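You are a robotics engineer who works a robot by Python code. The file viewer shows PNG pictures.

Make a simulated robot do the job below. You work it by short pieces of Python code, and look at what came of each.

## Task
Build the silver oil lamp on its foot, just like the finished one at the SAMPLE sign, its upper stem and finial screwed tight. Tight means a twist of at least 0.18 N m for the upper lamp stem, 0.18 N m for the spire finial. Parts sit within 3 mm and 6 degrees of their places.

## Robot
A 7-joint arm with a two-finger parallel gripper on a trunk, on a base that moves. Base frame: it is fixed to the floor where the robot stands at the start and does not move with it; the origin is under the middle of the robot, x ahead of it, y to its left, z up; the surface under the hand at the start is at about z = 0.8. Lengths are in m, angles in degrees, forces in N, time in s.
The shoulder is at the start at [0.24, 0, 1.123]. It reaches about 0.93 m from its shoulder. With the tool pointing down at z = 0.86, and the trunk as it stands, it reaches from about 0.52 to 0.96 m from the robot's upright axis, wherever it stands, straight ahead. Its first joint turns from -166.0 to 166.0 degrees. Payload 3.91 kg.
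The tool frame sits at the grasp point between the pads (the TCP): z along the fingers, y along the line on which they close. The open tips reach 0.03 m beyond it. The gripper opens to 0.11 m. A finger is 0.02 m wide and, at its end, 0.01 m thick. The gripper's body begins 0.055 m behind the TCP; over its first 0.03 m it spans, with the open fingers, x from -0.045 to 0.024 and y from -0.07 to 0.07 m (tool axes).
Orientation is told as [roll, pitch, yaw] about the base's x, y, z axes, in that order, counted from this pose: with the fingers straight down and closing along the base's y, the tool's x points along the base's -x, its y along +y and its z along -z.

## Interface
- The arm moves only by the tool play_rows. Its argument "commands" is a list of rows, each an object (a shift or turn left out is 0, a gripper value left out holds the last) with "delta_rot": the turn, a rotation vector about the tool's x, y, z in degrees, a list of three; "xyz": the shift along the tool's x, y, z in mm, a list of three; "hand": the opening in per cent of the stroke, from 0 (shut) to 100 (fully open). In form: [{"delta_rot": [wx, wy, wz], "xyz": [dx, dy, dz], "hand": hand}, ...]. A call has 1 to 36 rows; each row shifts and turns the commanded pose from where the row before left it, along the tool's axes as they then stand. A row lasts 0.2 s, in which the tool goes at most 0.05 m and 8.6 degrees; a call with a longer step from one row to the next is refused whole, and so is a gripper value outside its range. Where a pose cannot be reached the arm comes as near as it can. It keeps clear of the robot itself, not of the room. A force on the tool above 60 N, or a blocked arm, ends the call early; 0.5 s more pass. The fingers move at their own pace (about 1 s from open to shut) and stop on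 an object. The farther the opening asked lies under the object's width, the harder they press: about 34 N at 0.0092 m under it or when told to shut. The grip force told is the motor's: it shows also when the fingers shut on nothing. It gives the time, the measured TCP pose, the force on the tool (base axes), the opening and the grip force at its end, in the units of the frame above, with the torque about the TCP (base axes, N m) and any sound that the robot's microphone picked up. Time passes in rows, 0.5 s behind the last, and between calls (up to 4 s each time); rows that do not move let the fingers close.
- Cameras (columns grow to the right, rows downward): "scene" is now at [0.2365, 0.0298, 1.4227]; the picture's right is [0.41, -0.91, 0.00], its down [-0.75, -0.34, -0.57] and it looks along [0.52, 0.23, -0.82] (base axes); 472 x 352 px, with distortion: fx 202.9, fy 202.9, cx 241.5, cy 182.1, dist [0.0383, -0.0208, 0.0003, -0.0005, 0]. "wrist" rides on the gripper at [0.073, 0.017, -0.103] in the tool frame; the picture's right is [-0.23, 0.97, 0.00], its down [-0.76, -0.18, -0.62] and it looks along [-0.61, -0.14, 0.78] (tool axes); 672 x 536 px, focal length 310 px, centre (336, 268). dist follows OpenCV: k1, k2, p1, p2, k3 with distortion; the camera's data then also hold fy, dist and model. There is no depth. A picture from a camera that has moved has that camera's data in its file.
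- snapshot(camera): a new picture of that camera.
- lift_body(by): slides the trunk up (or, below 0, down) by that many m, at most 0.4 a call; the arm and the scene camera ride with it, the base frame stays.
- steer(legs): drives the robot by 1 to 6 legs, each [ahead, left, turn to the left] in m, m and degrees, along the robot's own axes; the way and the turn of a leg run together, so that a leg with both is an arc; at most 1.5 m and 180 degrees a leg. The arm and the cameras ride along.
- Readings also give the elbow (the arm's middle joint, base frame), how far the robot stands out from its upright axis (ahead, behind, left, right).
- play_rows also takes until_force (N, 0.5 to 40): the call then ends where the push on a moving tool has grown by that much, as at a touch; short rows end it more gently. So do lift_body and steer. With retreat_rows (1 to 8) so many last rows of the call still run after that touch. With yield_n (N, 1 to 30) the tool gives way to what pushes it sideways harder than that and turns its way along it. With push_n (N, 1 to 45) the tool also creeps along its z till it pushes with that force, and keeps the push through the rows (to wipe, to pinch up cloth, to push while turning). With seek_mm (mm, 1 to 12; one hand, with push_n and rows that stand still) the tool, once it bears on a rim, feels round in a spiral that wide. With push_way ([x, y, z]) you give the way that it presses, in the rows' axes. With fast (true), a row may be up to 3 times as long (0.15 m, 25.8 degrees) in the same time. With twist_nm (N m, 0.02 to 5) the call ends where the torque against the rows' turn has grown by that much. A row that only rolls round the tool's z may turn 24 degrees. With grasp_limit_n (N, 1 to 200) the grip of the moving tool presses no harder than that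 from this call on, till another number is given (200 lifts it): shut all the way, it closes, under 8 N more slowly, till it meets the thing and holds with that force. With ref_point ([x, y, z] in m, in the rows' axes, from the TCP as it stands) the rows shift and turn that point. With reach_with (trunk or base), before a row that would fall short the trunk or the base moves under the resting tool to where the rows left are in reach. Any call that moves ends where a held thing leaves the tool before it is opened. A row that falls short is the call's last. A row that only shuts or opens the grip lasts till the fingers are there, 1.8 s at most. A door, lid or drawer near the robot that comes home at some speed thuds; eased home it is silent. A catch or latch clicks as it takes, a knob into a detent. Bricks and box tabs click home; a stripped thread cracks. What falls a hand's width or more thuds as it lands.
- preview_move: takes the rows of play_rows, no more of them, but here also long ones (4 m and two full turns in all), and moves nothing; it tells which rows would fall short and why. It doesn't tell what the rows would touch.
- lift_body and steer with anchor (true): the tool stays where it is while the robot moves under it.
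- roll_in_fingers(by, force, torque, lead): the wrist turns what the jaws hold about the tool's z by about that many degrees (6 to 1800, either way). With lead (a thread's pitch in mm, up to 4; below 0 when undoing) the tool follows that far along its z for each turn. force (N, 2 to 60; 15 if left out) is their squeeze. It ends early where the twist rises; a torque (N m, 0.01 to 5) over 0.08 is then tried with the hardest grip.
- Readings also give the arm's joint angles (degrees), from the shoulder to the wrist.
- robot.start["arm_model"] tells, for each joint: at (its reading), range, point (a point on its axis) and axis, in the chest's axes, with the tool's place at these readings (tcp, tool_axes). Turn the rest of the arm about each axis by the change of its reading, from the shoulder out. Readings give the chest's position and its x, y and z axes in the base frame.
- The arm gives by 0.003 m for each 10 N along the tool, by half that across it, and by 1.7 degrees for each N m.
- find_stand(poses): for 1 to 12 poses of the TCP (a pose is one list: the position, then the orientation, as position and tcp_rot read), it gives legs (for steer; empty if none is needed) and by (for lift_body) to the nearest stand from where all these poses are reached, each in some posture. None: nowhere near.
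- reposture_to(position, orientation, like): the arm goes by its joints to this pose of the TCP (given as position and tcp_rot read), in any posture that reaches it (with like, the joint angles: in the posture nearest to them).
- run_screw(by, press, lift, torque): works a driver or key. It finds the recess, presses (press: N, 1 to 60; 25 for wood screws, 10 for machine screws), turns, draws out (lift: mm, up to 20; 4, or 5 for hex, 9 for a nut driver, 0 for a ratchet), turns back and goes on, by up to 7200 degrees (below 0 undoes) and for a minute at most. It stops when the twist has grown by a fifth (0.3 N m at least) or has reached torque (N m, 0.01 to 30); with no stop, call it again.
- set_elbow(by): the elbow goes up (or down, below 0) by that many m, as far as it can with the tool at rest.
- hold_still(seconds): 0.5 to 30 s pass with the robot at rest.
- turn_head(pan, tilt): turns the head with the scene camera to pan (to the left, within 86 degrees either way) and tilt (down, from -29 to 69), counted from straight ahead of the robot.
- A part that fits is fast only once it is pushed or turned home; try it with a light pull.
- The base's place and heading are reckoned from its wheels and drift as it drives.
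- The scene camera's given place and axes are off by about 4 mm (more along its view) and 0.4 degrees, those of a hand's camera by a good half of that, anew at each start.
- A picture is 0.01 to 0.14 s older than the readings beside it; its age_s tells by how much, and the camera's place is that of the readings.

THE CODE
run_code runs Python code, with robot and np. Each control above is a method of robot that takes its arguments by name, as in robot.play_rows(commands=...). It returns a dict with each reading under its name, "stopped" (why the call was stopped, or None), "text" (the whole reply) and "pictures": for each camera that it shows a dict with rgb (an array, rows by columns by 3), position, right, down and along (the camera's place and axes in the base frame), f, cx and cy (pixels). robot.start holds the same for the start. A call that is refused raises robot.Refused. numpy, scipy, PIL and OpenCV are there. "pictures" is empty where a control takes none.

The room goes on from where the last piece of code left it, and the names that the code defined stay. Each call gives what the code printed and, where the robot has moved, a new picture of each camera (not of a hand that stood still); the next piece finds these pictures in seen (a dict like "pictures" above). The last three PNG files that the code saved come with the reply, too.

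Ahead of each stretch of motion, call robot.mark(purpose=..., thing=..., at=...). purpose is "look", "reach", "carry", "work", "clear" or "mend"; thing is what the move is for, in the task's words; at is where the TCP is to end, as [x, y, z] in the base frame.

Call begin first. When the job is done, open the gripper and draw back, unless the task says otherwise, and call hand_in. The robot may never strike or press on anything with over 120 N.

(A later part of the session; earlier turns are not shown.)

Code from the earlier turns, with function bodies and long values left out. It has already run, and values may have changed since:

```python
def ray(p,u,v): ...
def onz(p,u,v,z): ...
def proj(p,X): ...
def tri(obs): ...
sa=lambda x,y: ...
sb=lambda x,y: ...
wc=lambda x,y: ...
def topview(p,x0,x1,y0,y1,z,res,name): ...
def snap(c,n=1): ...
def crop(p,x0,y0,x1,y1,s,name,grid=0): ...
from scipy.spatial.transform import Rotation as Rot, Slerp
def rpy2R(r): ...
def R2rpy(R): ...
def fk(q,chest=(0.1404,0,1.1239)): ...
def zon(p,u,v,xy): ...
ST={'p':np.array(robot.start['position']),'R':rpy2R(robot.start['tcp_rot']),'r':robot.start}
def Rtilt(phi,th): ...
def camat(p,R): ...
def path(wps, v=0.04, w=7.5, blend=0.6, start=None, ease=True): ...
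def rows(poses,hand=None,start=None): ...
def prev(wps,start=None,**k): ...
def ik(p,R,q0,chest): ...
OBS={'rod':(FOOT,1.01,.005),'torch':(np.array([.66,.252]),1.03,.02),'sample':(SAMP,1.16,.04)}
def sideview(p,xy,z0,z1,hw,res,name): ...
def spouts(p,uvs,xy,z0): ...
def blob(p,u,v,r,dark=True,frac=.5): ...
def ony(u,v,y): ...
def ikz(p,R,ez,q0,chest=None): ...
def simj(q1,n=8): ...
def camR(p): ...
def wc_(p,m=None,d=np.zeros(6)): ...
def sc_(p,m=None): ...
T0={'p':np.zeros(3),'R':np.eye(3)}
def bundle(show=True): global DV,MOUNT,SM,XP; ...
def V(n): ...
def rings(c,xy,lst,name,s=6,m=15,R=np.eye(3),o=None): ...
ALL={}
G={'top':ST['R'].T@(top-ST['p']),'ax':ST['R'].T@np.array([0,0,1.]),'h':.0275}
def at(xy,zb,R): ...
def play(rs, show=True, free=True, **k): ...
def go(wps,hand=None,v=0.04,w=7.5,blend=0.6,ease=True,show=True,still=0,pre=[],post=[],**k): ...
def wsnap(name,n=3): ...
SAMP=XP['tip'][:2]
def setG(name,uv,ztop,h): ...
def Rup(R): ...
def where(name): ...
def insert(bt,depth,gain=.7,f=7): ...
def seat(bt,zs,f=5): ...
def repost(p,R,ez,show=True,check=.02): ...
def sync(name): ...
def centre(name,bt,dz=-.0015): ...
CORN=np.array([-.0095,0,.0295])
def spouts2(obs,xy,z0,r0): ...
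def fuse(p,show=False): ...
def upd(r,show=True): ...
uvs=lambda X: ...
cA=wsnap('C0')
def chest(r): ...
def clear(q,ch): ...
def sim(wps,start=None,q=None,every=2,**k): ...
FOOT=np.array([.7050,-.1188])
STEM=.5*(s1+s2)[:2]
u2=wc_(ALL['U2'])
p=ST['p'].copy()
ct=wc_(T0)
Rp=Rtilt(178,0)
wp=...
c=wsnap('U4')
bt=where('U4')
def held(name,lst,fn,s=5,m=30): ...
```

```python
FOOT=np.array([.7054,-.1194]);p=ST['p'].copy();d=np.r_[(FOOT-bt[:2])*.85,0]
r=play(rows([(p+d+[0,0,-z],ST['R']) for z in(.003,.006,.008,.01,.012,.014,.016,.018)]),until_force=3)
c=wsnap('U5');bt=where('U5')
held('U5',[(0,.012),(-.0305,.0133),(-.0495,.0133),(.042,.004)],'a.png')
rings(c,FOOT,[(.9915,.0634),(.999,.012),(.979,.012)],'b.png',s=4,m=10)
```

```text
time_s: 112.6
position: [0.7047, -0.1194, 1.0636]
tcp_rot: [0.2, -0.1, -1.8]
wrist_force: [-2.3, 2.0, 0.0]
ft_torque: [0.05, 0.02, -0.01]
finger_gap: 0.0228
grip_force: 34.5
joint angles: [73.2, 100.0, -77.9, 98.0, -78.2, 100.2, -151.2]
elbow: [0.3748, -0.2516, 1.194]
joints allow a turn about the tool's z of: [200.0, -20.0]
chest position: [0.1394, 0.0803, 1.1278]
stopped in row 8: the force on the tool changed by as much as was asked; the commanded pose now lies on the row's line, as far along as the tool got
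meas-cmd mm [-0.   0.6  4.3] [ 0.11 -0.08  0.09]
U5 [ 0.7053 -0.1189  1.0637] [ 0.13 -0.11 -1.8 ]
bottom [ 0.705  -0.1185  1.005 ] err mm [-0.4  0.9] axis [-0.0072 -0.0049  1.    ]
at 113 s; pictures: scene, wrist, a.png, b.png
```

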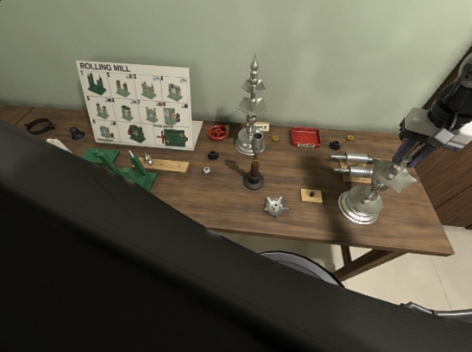

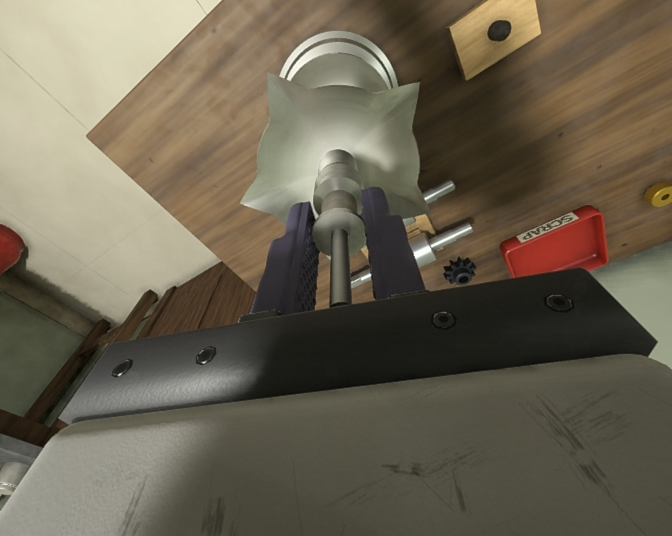

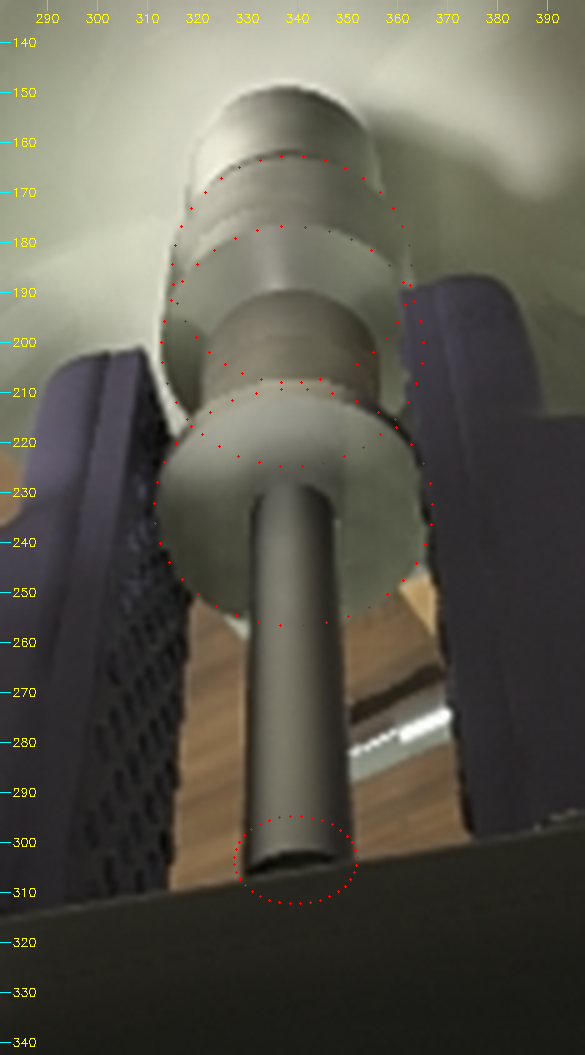

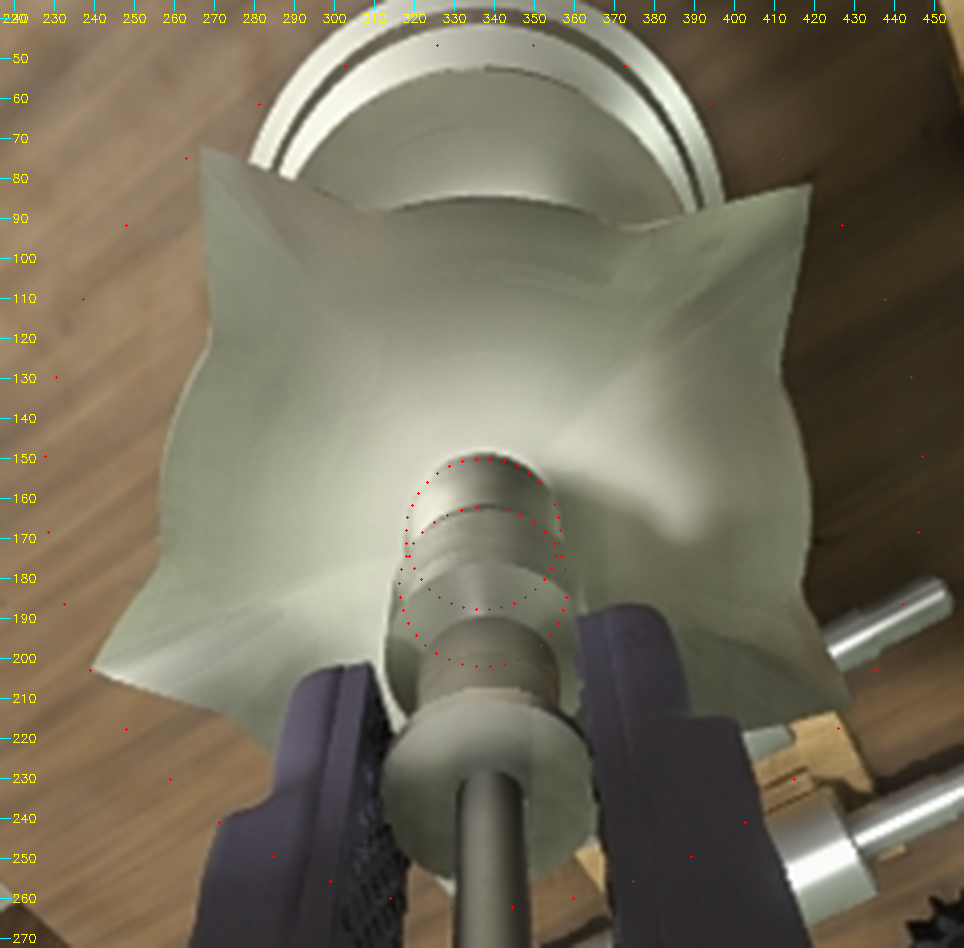

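```python
robot.mark(purpose='work',thing='upper lamp stem',at=[.705,-.119,1.058])
sh=ST['R'].T@np.array([-.3,.3,0])
rs=[{'xyz':sh.tolist()}]+[{'delta_rot':[0,0,a]} for a in[8,14]+[20]*9]
r=play(rs,push_n=5,twist_nm=.15)
c=wsnap('U6');bt=where('U6')
held('U6',[(0,.012),(-.0305,.0133),(-.0495,.0133),(.042,.004)],'a.png')
```

```text
time_s: 115.5
position: [0.704, -0.1184, 1.0625]
tcp_rot: [0.0, 0.0, 156.2]
wrist_force: [-3.6, 1.2, 4.3]
ft_torque: [0.0, 0.01, 0.06]
finger_gap: 0.0228
grip_force: 34.2
joint angles: [74.6, 117.3, -92.9, 98.1, -63.2, 83.8, 45.0]
elbow: [0.3582, -0.2213, 1.2898]
joints allow a turn about the tool's z of: [0.0, -220.0]
chest position: [0.139, 0.0803, 1.1279]
meas-cmd mm [-0.4  0.2 -1.4] [-0.14  0.18  0.1 ]
U6 [ 0.7044 -0.1187  1.0628] [  0.03  -0.04 156.28]
bottom [ 0.7046 -0.1191  1.0041] err mm [-0.8  0.3] axis [0.0067 0.0006 1.    ]
at 116 s; pictures: scene, wrist, a.png
```

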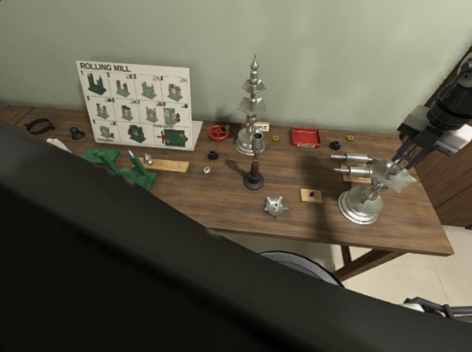

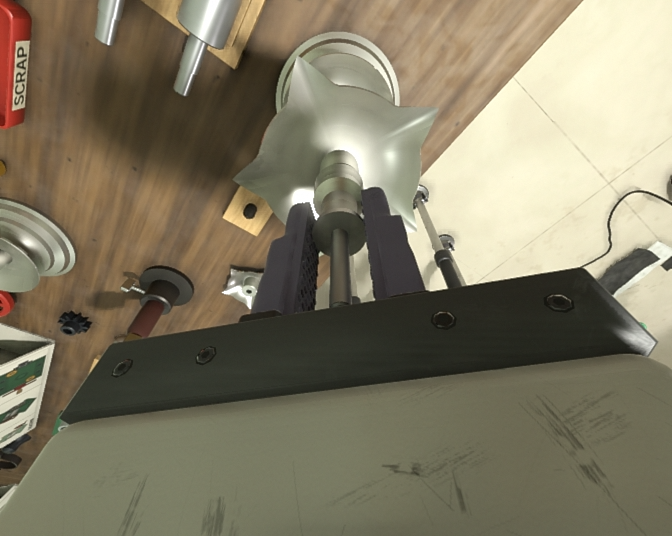

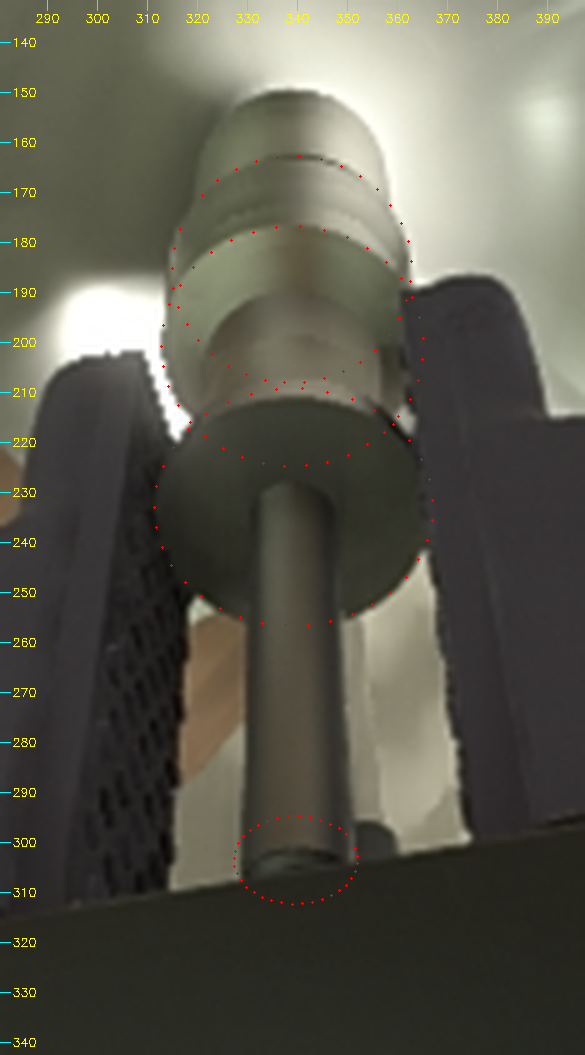

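```python
sh=ST['R'].T@np.array([-.6,.2,.6])
r=play([{'xyz':sh.tolist()},{},{}])
r=upd(robot.roll_in_fingers(by=1800,force=18,torque=.27,lead=1.25))
c=wsnap('U7')
rings(c,FOOT,[(.9915,.0634),(.999,.0133),(1.0485,.012),(1.018,.0133)],'a.png',s=4,m=25)
```

```text
time_s: 116.2
position: [0.7039, -0.1184, 1.0625]
tcp_rot: [0.0, 0.0, 156.2]
wrist_force: [-1.2, 3.1, 1.3]
mean force: [-1.3, 2.78, 2.35]
ft_torque: [0.02, -0.02, -0.01]
finger_gap: 0.0228
grip_force: 34.5
joint angles: [74.8, 116.2, -91.7, 98.1, -64.2, 84.9, 45.6]
elbow: [0.3597, -0.2216, 1.2828]
joints allow a turn about the tool's z of: [10.0, -220.0]
chest position: [0.1401, 0.0802, 1.1266]
meas-cmd mm [ 0.7 -0.5 -0.2] [ 0.01 -0.05 -0.1 ]
time_s: 180.7
position: [0.7039, -0.1182, 1.0584]
tcp_rot: [0.2, -0.3, -23.9]
wrist_force: [-0.3, -0.1, 0.6]
mean force: [-0.05, 0.39, -0.07]
ft_torque: [-0.01, 0.01, -0.02]
finger_gap: 0.0369
grip_force: 0.1
joint angles: [73.1, 97.3, -76.7, 98.9, -80.6, 101.6, -128.4]
elbow: [0.3745, -0.2526, 1.1848]
chest position: [0.1405, 0.0795, 1.1314]
fingers rolled: 1258.0
strokes: 10
stopped: the twist at the wrist rose to the torque asked for
U7 [ 0.7044 -0.1189  1.0595] [  0.19  -0.23 -23.92]
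at 181 s; pictures: scene, wrist, a.png
```

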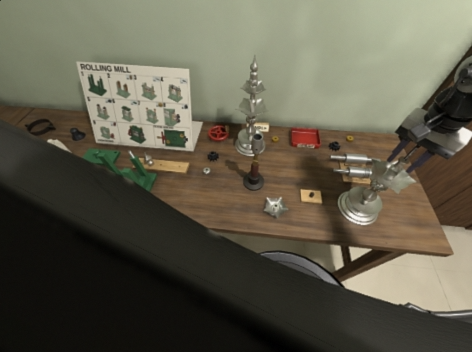

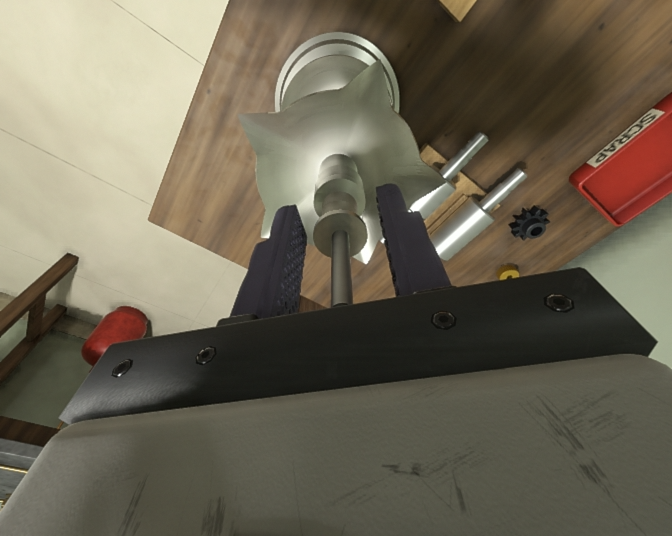

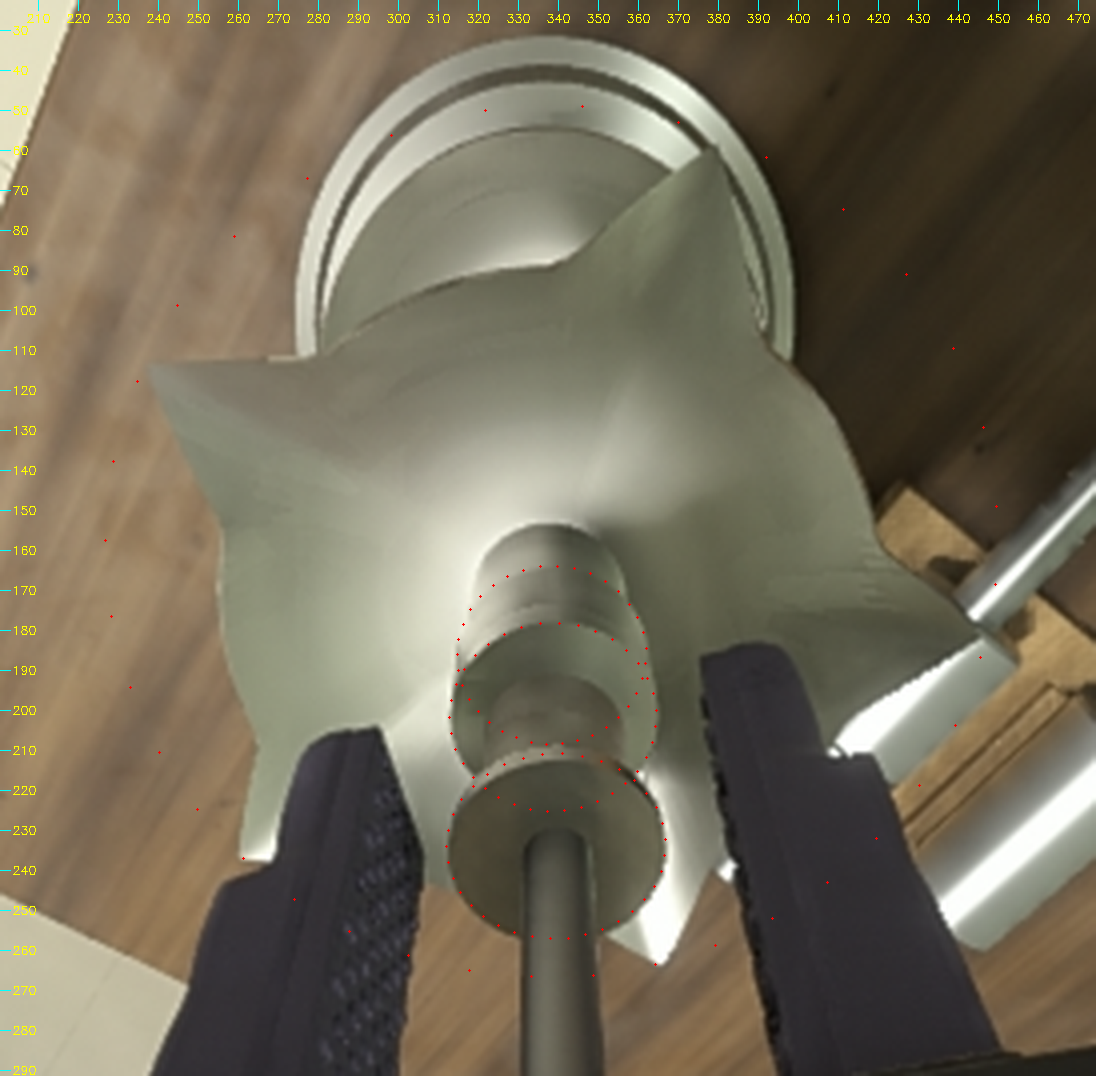

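```python
sp=spouts2([(c,u) for u in[(379.5,58.5),(237.5,113.5),(446.3,181.7),(260.3,237.3),(366,264)]],FOOT,.9915,.0634);print(sp)
BIGYAW=sp[0];print(onz(c,339.5,234.7,1.0485))
OBS['rod']=(FOOT,1.104,.005);OBS['stem']=(FOOT,1.049,.013)
SD=XP['small'][:2]+[-.001,0];Rd=Rtilt(12,18);pd=np.r_[SD,.808]-Rd@CORN-.004*np.array([.98,.2,0]);pred=pd+[0,0,.06]
p=ST['p'].copy();x=ST['R'][:,0]
wp=[(p+x*.04+[0,0,.022],None),(np.array([.615,.0,1.06]),Rtilt(100,6)),(pred+[0,-.01,.05],Rd),(pred,Rd)]
sim(wp+[(pd,Rd)]);prev(wp+[(pd,Rd)]);
```

```text
(np.float64(53.3), array([ 0.0631,  0.992 ,  0.7055, -0.1198]), np.float64(0.54))
[ 0.7051 -0.1192  1.0485]
0 [ 0.692 -0.113  1.066] [  74.   98.  -76.  101.  -80.  102. -127.] e0.0 elb [ 0.37 -0.25  1.19] {'rod': -0.003, 'torch': 0.302, 'sample': 0.352, 'post': 0.691, 'dish': 0.042, 'stem': -0.011}
2 [ 0.66  -0.087  1.078] [  77.   99.  -74.  108.  -75.  102. -114.] e0.0 elb [ 0.35 -0.26  1.2 ] {'rod': 0.036, 'torch': 0.285, 'sample': 0.341, 'post': 0.661, 'dish': 0.054, 'stem': 0.032}
4 [ 0.646 -0.06   1.072] [ 77. 100. -74. 112. -72. 100. -95.] e0.0 elb [ 0.35 -0.26  1.2 ] {'rod': 0.049, 'torch': 0.254, 'sample': 0.328, 'post': 0.627, 'dish': 0.052, 'stem': 0.06}
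6 [ 0.632 -0.033  1.067] [ 78. 101. -75. 116. -69.  97. -76.] e0.0 elb [ 0.35 -0.26  1.21] {'rod': 0.068, 'torch': 0.226, 'sample': 0.308, 'post': 0.597, 'dish': 0.062, 'stem': 0.087}
8 [ 0.619 -0.007  1.061] [ 78. 103. -76. 120. -67.  93. -58.] e0.0 elb [ 0.35 -0.26  1.22] {'rod': 0.08, 'torch': 0.203, 'sample': 0.284, 'post': 0.573, 'dish': 0.075, 'stem': 0.103}
10 [0.611 0.016 1.046] [ 79. 103. -77. 125. -68.  86. -41.] e0.0 elb [ 0.34 -0.26  1.22] {'rod': 0.088, 'torch': 0.18, 'sample': 0.266, 'post': 0.554, 'dish': 0.084, 'stem': 0.103}
12 [0.605 0.038 1.027] [ 79. 104. -79. 130. -71.  80. -23.] e0.0 elb [ 0.34 -0.26  1.22] {'rod': 0.1, 'torch': 0.16, 'sample': 0.253, 'post': 0.538, 'dish': 0.094, 'stem': 0.106}
14 [0.599 0.059 1.009] [ 78. 105. -82. 134. -75.  74.  -3.] e0.0 elb [ 0.34 -0.25  1.23] {'rod': 0.118, 'torch': 0.142, 'sample': 0.244, 'post': 0.524, 'dish': 0.103, 'stem': 0.117}
16 [0.593 0.08  0.99 ] [ 76. 106. -85. 139. -82.  69.  18.] e0.0 elb [ 0.36 -0.25  1.24] {'rod': 0.142, 'torch': 0.126, 'sample': 0.238, 'post': 0.49, 'dish': 0.108, 'stem': 0.135}
18 [0.588 0.102 0.972] [ 73. 107. -88. 142. -90.  67.  42.] e0.0 elb [ 0.38 -0.24  1.24] {'rod': 0.169, 'torch': 0.113, 'sample': 0.236, 'post': 0.455, 'dish': 0.123, 'stem': 0.161}
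20 [0.582 0.123 0.952] [ 67. 106. -92. 145. -99.  68.  66.] e0.0 elb [ 0.41 -0.22  1.23] {'rod': 0.195, 'torch': 0.098, 'sample': 0.236, 'post': 0.42, 'dish': 0.145, 'stem': 0.191}
22 [0.581 0.137 0.889] [  61.  101. -104.  145. -113.   69.   77.] e0.0 elb [ 0.44 -0.21  1.19] {'rod': 0.173, 'torch': 0.083, 'sample': 0.23, 'post': 0.399, 'dish': 0.156, 'stem': 0.181}
24 [0.581 0.138 0.839] [  59.   96. -112.  142. -123.   68.   79.] e0.0 elb [ 0.45 -0.21  1.15] {'rod': 0.165, 'torch': 0.082, 'sample': 0.23, 'post': 0.398, 'dish': 0.137, 'stem': 0.163}
25 every row is in reach
at 181 s; pictures: scene, wrist
```

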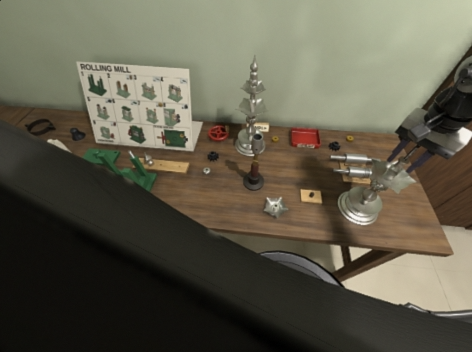

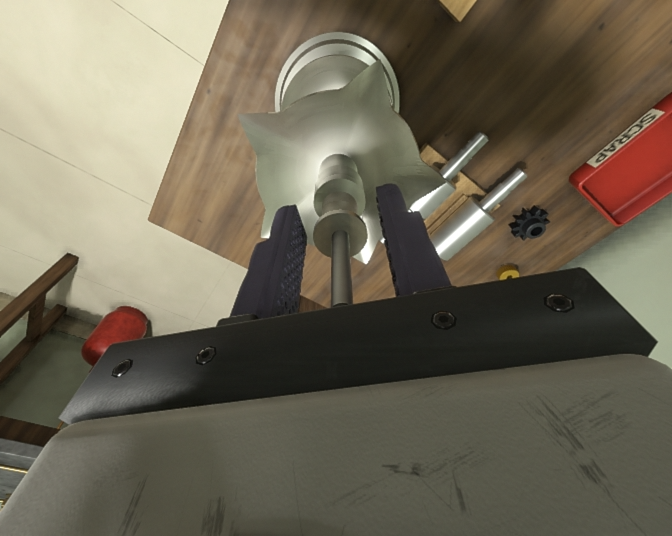

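```python
Rd=Rtilt(95,25);dirv=lambda a:np.array([np.cos(np.radians(a)),np.sin(np.radians(a)),0])
pd=np.r_[SD,.8085]-Rd@CORN-.003*dirv(95);pred=pd+[0,0,.06]
wp=[(p+x*.042+[0,0,.022],None),(np.array([.61,.03,1.05]),Rtilt(122,10)),(pred+[0,-.005,.05],Rd),(pred,Rd)]
sim(wp+[(pd,Rd)])
robot.mark(purpose='reach',thing='small oil dish',at=pd.tolist())
r=go(wp,hand=lambda i,n:None if i<4 else 29,still=1)
c=wsnap('D1');uv=proj(c,XP['small']);b=blob(c,*uv,11);print(uv,b,onz(c,*b[:2],.8208))
rings(c,onz(c,*b[:2],.8208),[(.8208,.0044),(.8208,.012),(.8146,.045)],'a.png',s=6,m=8)
```

```text
0 [ 0.693 -0.114  1.066] [  74.   98.  -76.  101.  -80.  102. -127.] e0.0 elb [ 0.37 -0.25  1.19] {'rod': -0.003, 'torch': 0.302, 'sample': 0.352, 'post': 0.691, 'dish': 0.041, 'stem': -0.011}
2 [ 0.655 -0.075  1.075] [  77.   99.  -74.  110.  -74.  102. -113.] e0.0 elb [ 0.35 -0.26  1.2 ] {'rod': 0.039, 'torch': 0.272, 'sample': 0.332, 'post': 0.65, 'dish': 0.051, 'stem': 0.043}
4 [ 0.632 -0.023  1.062] [ 75.  99. -75. 116. -69.  99. -92.] e0.0 elb [ 0.36 -0.25  1.2 ] {'rod': 0.071, 'torch': 0.222, 'sample': 0.3, 'post': 0.594, 'dish': 0.066, 'stem': 0.097}
6 [0.611 0.029 1.046] [ 74.  99. -77. 121. -65.  93. -72.] e0.0 elb [ 0.37 -0.25  1.2 ] {'rod': 0.111, 'torch': 0.175, 'sample': 0.274, 'post': 0.542, 'dish': 0.109, 'stem': 0.124}
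8 [0.598 0.075 1.003] [ 73.  96. -81. 127. -67.  83. -56.] e0.0 elb [ 0.38 -0.25  1.17] {'rod': 0.119, 'torch': 0.134, 'sample': 0.253, 'post': 0.498, 'dish': 0.116, 'stem': 0.138}
10 [0.588 0.118 0.955] [ 73.  91. -88. 131. -73.  72. -41.] e0.0 elb [ 0.38 -0.25  1.14] {'rod': 0.12, 'torch': 0.089, 'sample': 0.234, 'post': 0.459, 'dish': 0.118, 'stem': 0.132}
12 [0.585 0.132 0.887] [ 72.  86. -99. 132. -84.  66. -38.] e0.0 elb [ 0.39 -0.25  1.1 ] {'rod': 0.122, 'torch': 0.068, 'sample': 0.228, 'post': 0.437, 'dish': 0.091, 'stem': 0.117}
14 [0.585 0.132 0.839] [  71.   83. -105.  130.  -90.   63.  -39.] e0.0 elb [ 0.39 -0.25  1.08] {'rod': 0.123, 'torch': 0.068, 'sample': 0.228, 'post': 0.434, 'dish': 0.072, 'stem': 0.115}
time_s: 183.6
position: [0.5838, 0.1332, 0.8991]
tcp_rot: [-0.1, 25.1, -84.9]
wrist_force: [0.5, 0.3, -0.2]
ft_torque: [0.02, -0.03, 0.01]
finger_gap: 0.0318
grip_force: 0.0
joint angles: [70.9, 93.1, -98.1, 132.2, -77.5, 61.6, -38.9]
elbow: [0.3902, -0.2482, 1.1377]
joints allow a turn about the tool's z of: [230.0, -130.0]
chest position: [0.1404, 0.0792, 1.1231]
meas-cmd mm [-1.1  0.9  0.1] [0.09 0.07 0.18]
D1 [0.5842 0.1329 0.8991] [ -0.06  25.12 -84.81]
[350.9252 216.4834] (350.06580352783203, 217.24718189239502, 12.947647094726562, 13.207108497619629) [0.5849 0.1386 0.8208]
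at 184 s; pictures: scene, wrist, a.png
```

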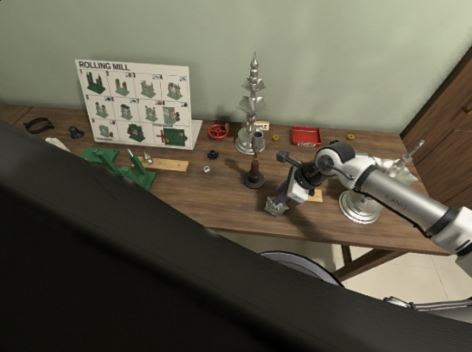

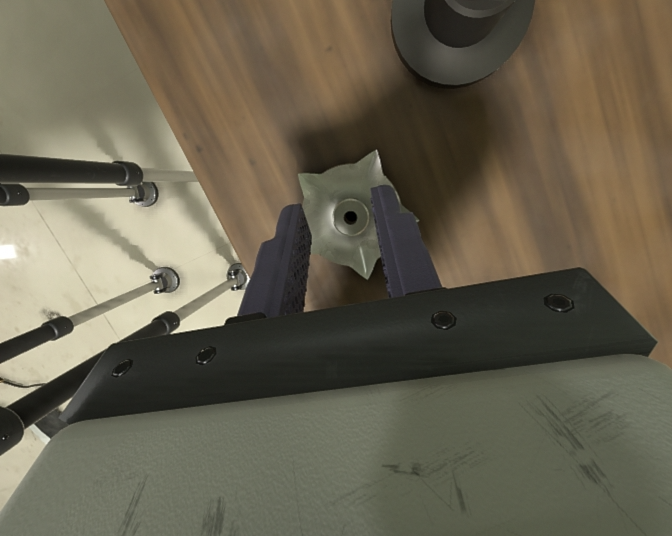

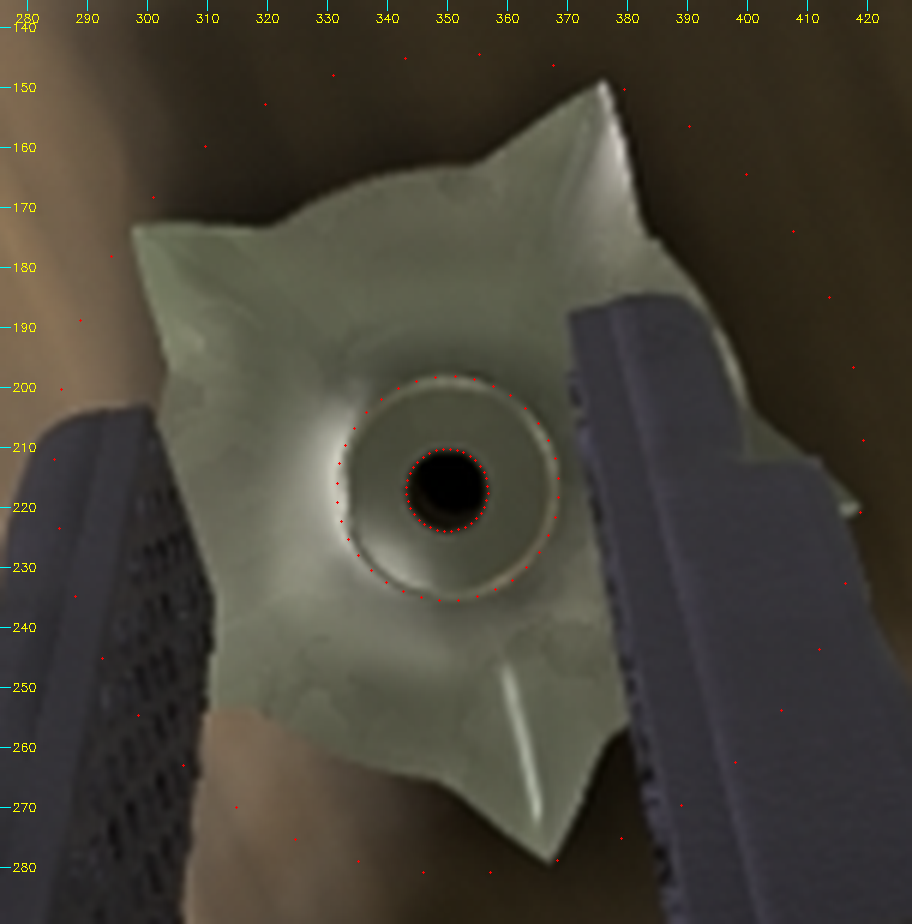

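```python
SD=onz(c,*b[:2],.8208)[:2]
print(spouts2([(c,u) for u in[(376.3,148.5),(297,173),(419.3,220.3),(367,280)]],SD,.8146,.045))
sync('D1');pd=np.r_[SD,.809]-Rd@CORN-.0025*dirv(95)
r=go([(pd+[0,0,.022],Rd),(pd,Rd)],v=.018,post=[{'hand':0}])
c=wsnap('D2');uv=proj(c,np.r_[SD,.8208]);b=blob(c,*uv,15);print(pd,uv,b)
rings(c,SD,[(.8208,.0044),(.8208,.012),(.8146,.045)],'a.png',s=5,m=8)
```

```text
(np.float64(62.8), array([0.045 , 0.8162, 0.5849, 0.1386]), np.float64(0.06))
time_s: 185.4
position: [0.5859, 0.1332, 0.841]
tcp_rot: [0.0, 25.1, -84.7]
wrist_force: [0.2, -0.6, 0.5]
ft_torque: [0.03, 0.02, -0.03]
finger_gap: 0.0231
grip_force: 33.7
joint angles: [69.6, 89.4, -106.3, 130.0, -85.0, 57.7, -39.8]
elbow: [0.3972, -0.2448, 1.1091]
joints allow a turn about the tool's z of: [230.0, -130.0]
chest position: [0.1403, 0.0792, 1.1231]
meas-cmd mm [0.4 0.6 1.9] [ 0.09 -0.    0.27]
D2 [0.5862 0.1331 0.8417] [  0.05  25.13 -84.71]
[0.5855 0.1322 0.8398] [339.3145 228.6588] (340.6189384460449, 227.97412109375, 18.29663848876953, 18.40155029296875)
at 185 s; pictures: scene, wrist, a.png
```

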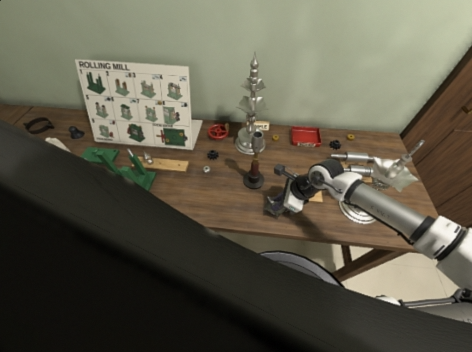

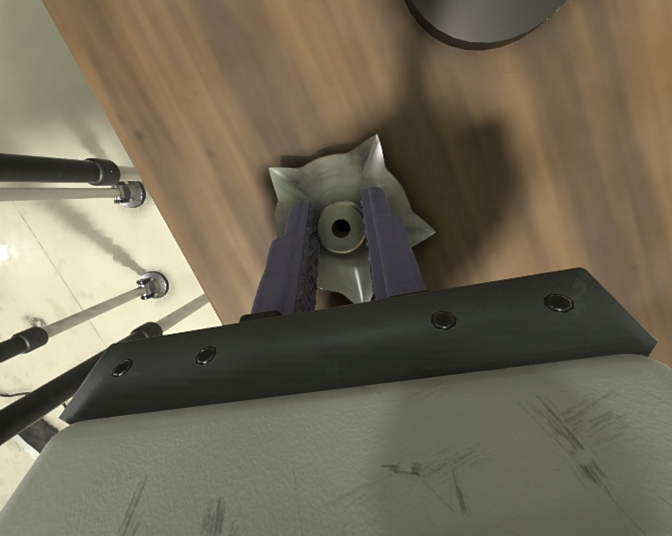

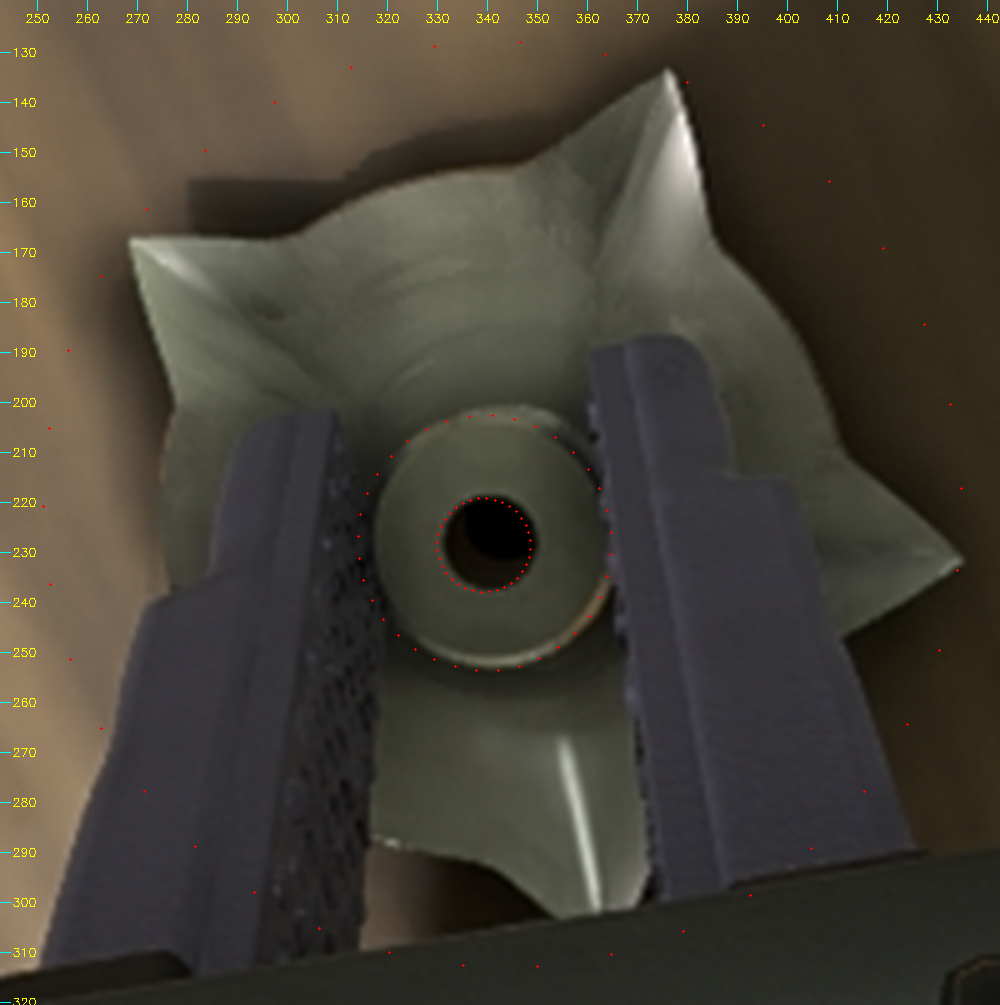

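```python
sp=spouts2([(c,u) for u in[(376.2,132.8),(268,167.2),(435.7,231.8)]],SD,.8146,.045);print(sp)
setG('D2',b,.8208,.023);FOOT=np.array([.7050,-.1190])
Rc=Rot.from_euler('z',53.5-72-sp[0],degrees=True).as_matrix()@ALL['D2']['R'];print(R2rpy(Rc))
robot.mark(purpose='carry',thing='small oil dish',at=at(FOOT,1.0485,Rc).tolist())
p=ST['p'].copy()
wp=[(p+[0,0,.06],None),(np.array([.60,.09,1.02]),Rtilt(70,25)),(np.array([.655,-.02,1.15]),Rtilt(32,25)),(at(FOOT+[-.003,.008],1.135,Rc),Rc),(at(FOOT,1.111,Rc),Rc)]
sim(wp);rr=prev(wp)
if 'every row is in reach' in rr['text']:
    r=go(wp,still=2)
    c=wsnap('D3');bt=where('D3');crop(c,290,180,390,280,8,'a.png',10);print(proj(c,np.r_[FOOT,1.1035]),proj(c,bt))
```

```text
(np.float64(63.0), array([0.0452, 0.8145, 0.5854, 0.1387]), np.float64(0.17))
{'top': array([-0.0037, -0.0001,  0.0213]), 'ax': array([ 0.4247,  0.0007, -0.9053]), 'h': 0.023, 'uv': (340.6189384460449, 227.97412109375)}
[   0.045    25.1318 -166.2138]
0 [0.586 0.132 0.855] [  70.   90. -105.  131.  -83.   59.  -39.] e0.0 elb [ 0.4  -0.25  1.12] {'rod': 0.121, 'torch': 0.067, 'sample': 0.228, 'post': 0.434, 'dish': 0.078, 'stem': 0.113}
2 [0.589 0.123 0.925] [ 73.  95. -94. 133. -75.  62. -34.] e0.0 elb [ 0.38 -0.25  1.15] {'rod': 0.123, 'torch': 0.076, 'sample': 0.23, 'post': 0.454, 'dish': 0.112, 'stem': 0.127}
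4 [0.597 0.099 0.995] [ 79. 101. -84. 134. -69.  63. -23.] e0.0 elb [ 0.34 -0.26  1.2 ] {'rod': 0.138, 'torch': 0.125, 'sample': 0.24, 'post': 0.486, 'dish': 0.104, 'stem': 0.133}
6 [0.614 0.063 1.052] [ 84. 106. -77. 131. -64.  65. -14.] e0.0 elb [ 0.31 -0.26  1.23] {'rod': 0.104, 'torch': 0.15, 'sample': 0.26, 'post': 0.524, 'dish': 0.118, 'stem': 0.115}
8 [0.635 0.02  1.102] [ 88. 110. -72. 125. -61.  67.  -6.] e0.0 elb [ 0.28 -0.25  1.26] {'rod': 0.086, 'torch': 0.187, 'sample': 0.295, 'post': 0.574, 'dish': 0.104, 'stem': 0.114}
10 [ 0.657 -0.025  1.148] [ 91. 115. -70. 118. -59.  69.   2.] e0.0 elb [ 0.27 -0.24  1.29] {'rod': 0.067, 'torch': 0.24, 'sample': 0.328, 'post': 0.632, 'dish': 0.127, 'stem': 0.093}
12 [ 0.687 -0.091  1.171] [ 91. 118. -72. 109. -60.  71.   6.] e0.0 elb [ 0.27 -0.23  1.3 ] {'rod': 0.037, 'torch': 0.308, 'sample': 0.372, 'post': 0.702, 'dish': 0.149, 'stem': 0.092}
14 [ 0.699 -0.12   1.155] [ 91. 118. -76. 107. -63.  69.   7.] e0.0 elb [ 0.27 -0.24  1.3 ] {'rod': 0.021, 'torch': 0.331, 'sample': 0.394, 'post': 0.722, 'dish': 0.133, 'stem': 0.076}
15 every row is in reach
time_s: 188.9
position: [0.6987, -0.1202, 1.1535]
tcp_rot: [-0.1, 24.8, -166.1]
wrist_force: [0.1, 0.3, -0.4]
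mean force: [0.65, 0.11, -0.84]
ft_torque: [0.01, 0.0, 0.0]
finger_gap: 0.0231
grip_force: 34.3
joint angles: [87.9, 108.3, -70.2, 106.7, -70.8, 78.1, 10.7]
elbow: [0.2843, -0.258, 1.2459]
joints allow a turn about the tool's z of: [40.0, -180.0]
chest position: [0.1395, 0.0788, 1.1232]
meas-cmd mm [-0.9  0.1 -1.2] [0.02 0.29 0.18]
D3 [ 0.6988 -0.1205  1.1537] [  -0.08   24.92 -166.1 ]
bottom [ 0.7042 -0.119   1.1098] err mm [-0.8 -0. ] axis [ 0.0041 -0.0011  1.    ]
[344.9625 220.2115] [344.093  222.9239]
at 189 s; pictures: scene, wrist, a.png
```

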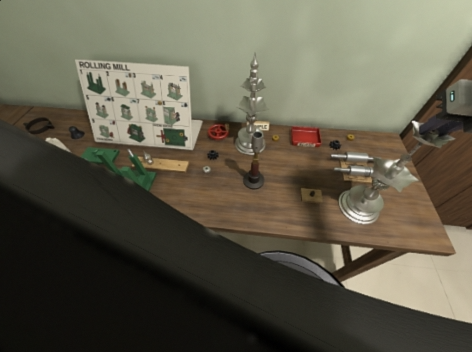

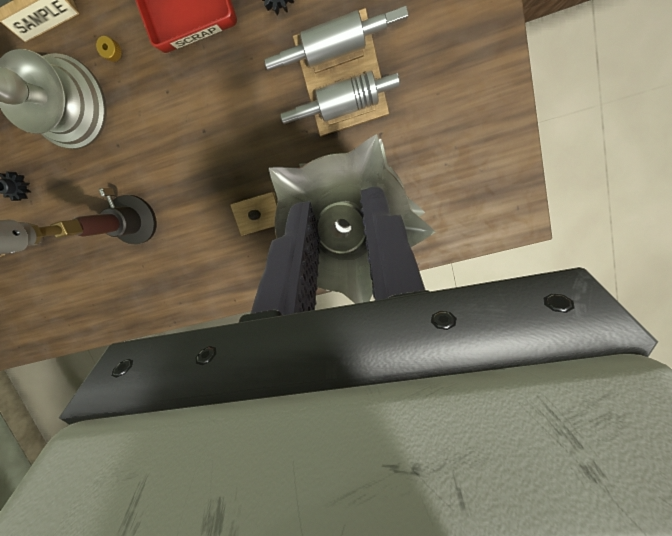

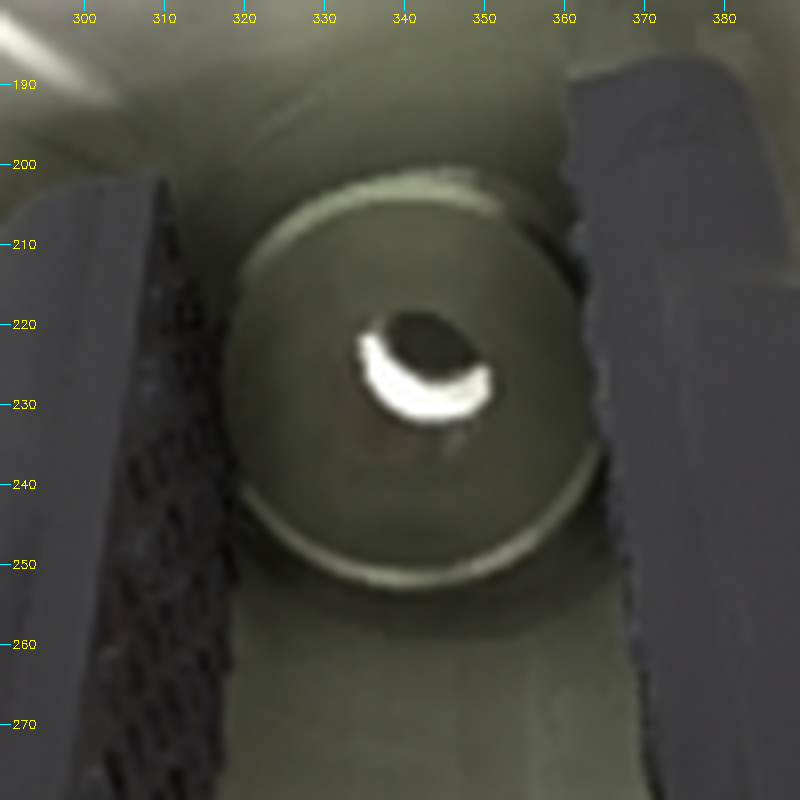

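```python
r=insert(bt,.022,gain=.85)
if not r['stopped']:
    bt=ST['mp']+ST['mR']@(G['top']-G['ax']*G['h']);r=seat(bt,1.0485,f=4)
c=wsnap('D4');bt=where('D4');print('top',bt[2]+G['h']);crop(c,240,100,460,320,4,'a.png',10);print(proj(c,np.r_[FOOT,1.1035]))
sideview(V('W1'),SAMP,1.0,1.17,.05,.00016,'b.png');rings(V('K1'),XP['bead'],[(.8203,.0044),(.8203,.01),(.8095,.015),(.7985,.01)],'c.png',s=8,m=8)
```

```text
time_s: 190.3
position: [0.7004, -0.1207, 1.1343]
tcp_rot: [-0.3, 25.0, -166.1]
wrist_force: [-0.5, 2.4, 1.4]
ft_torque: [0.12, 0.03, 0.0]
finger_gap: 0.0231
grip_force: 33.5
joint angles: [88.1, 106.9, -72.0, 108.1, -72.4, 76.5, 11.0]
elbow: [0.2839, -0.2616, 1.2382]
joints allow a turn about the tool's z of: [50.0, -180.0]
chest position: [0.1394, 0.0789, 1.1232]
meas-cmd mm [ 0.1 -0.7  1.6] [0.23 0.17 0.18]
time_s: 192.8
position: [0.6992, -0.1205, 1.0908]
tcp_rot: [-0.3, 24.8, -166.1]
wrist_force: [-2.2, 1.9, 0.5]
ft_torque: [0.05, 0.01, 0.01]
finger_gap: 0.0231
grip_force: 34.7
joint angles: [88.8, 104.2, -76.0, 111.5, -76.5, 73.0, 12.1]
elbow: [0.2821, -0.2675, 1.2189]
joints allow a turn about the tool's z of: [90.0, -180.0]
chest position: [0.1394, 0.0789, 1.1231]
stopped in row 4: the force on the tool changed by as much as was asked; the commanded pose now lies on the row's line, as far along as the tool got
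meas-cmd mm [-0.7 -0.7  8.5] [0.05 0.18 0.12]
STOP stopped in row 4: the force on the tool changed by as much as was asked; the commanded pose now lies on the row's line, as far along as the tool got
D4 [ 0.6995 -0.1216  1.0909] [  -0.18   24.87 -166.05]
bottom [ 0.7048 -0.12    1.047 ] err mm [-0.2 -1. ] axis [ 0.0053 -0.0023  1.    ]
top 1.070036399953219
[330.0089 238.9922]
at 193 s; pictures: scene, wrist, a.png, b.png, c.png
```

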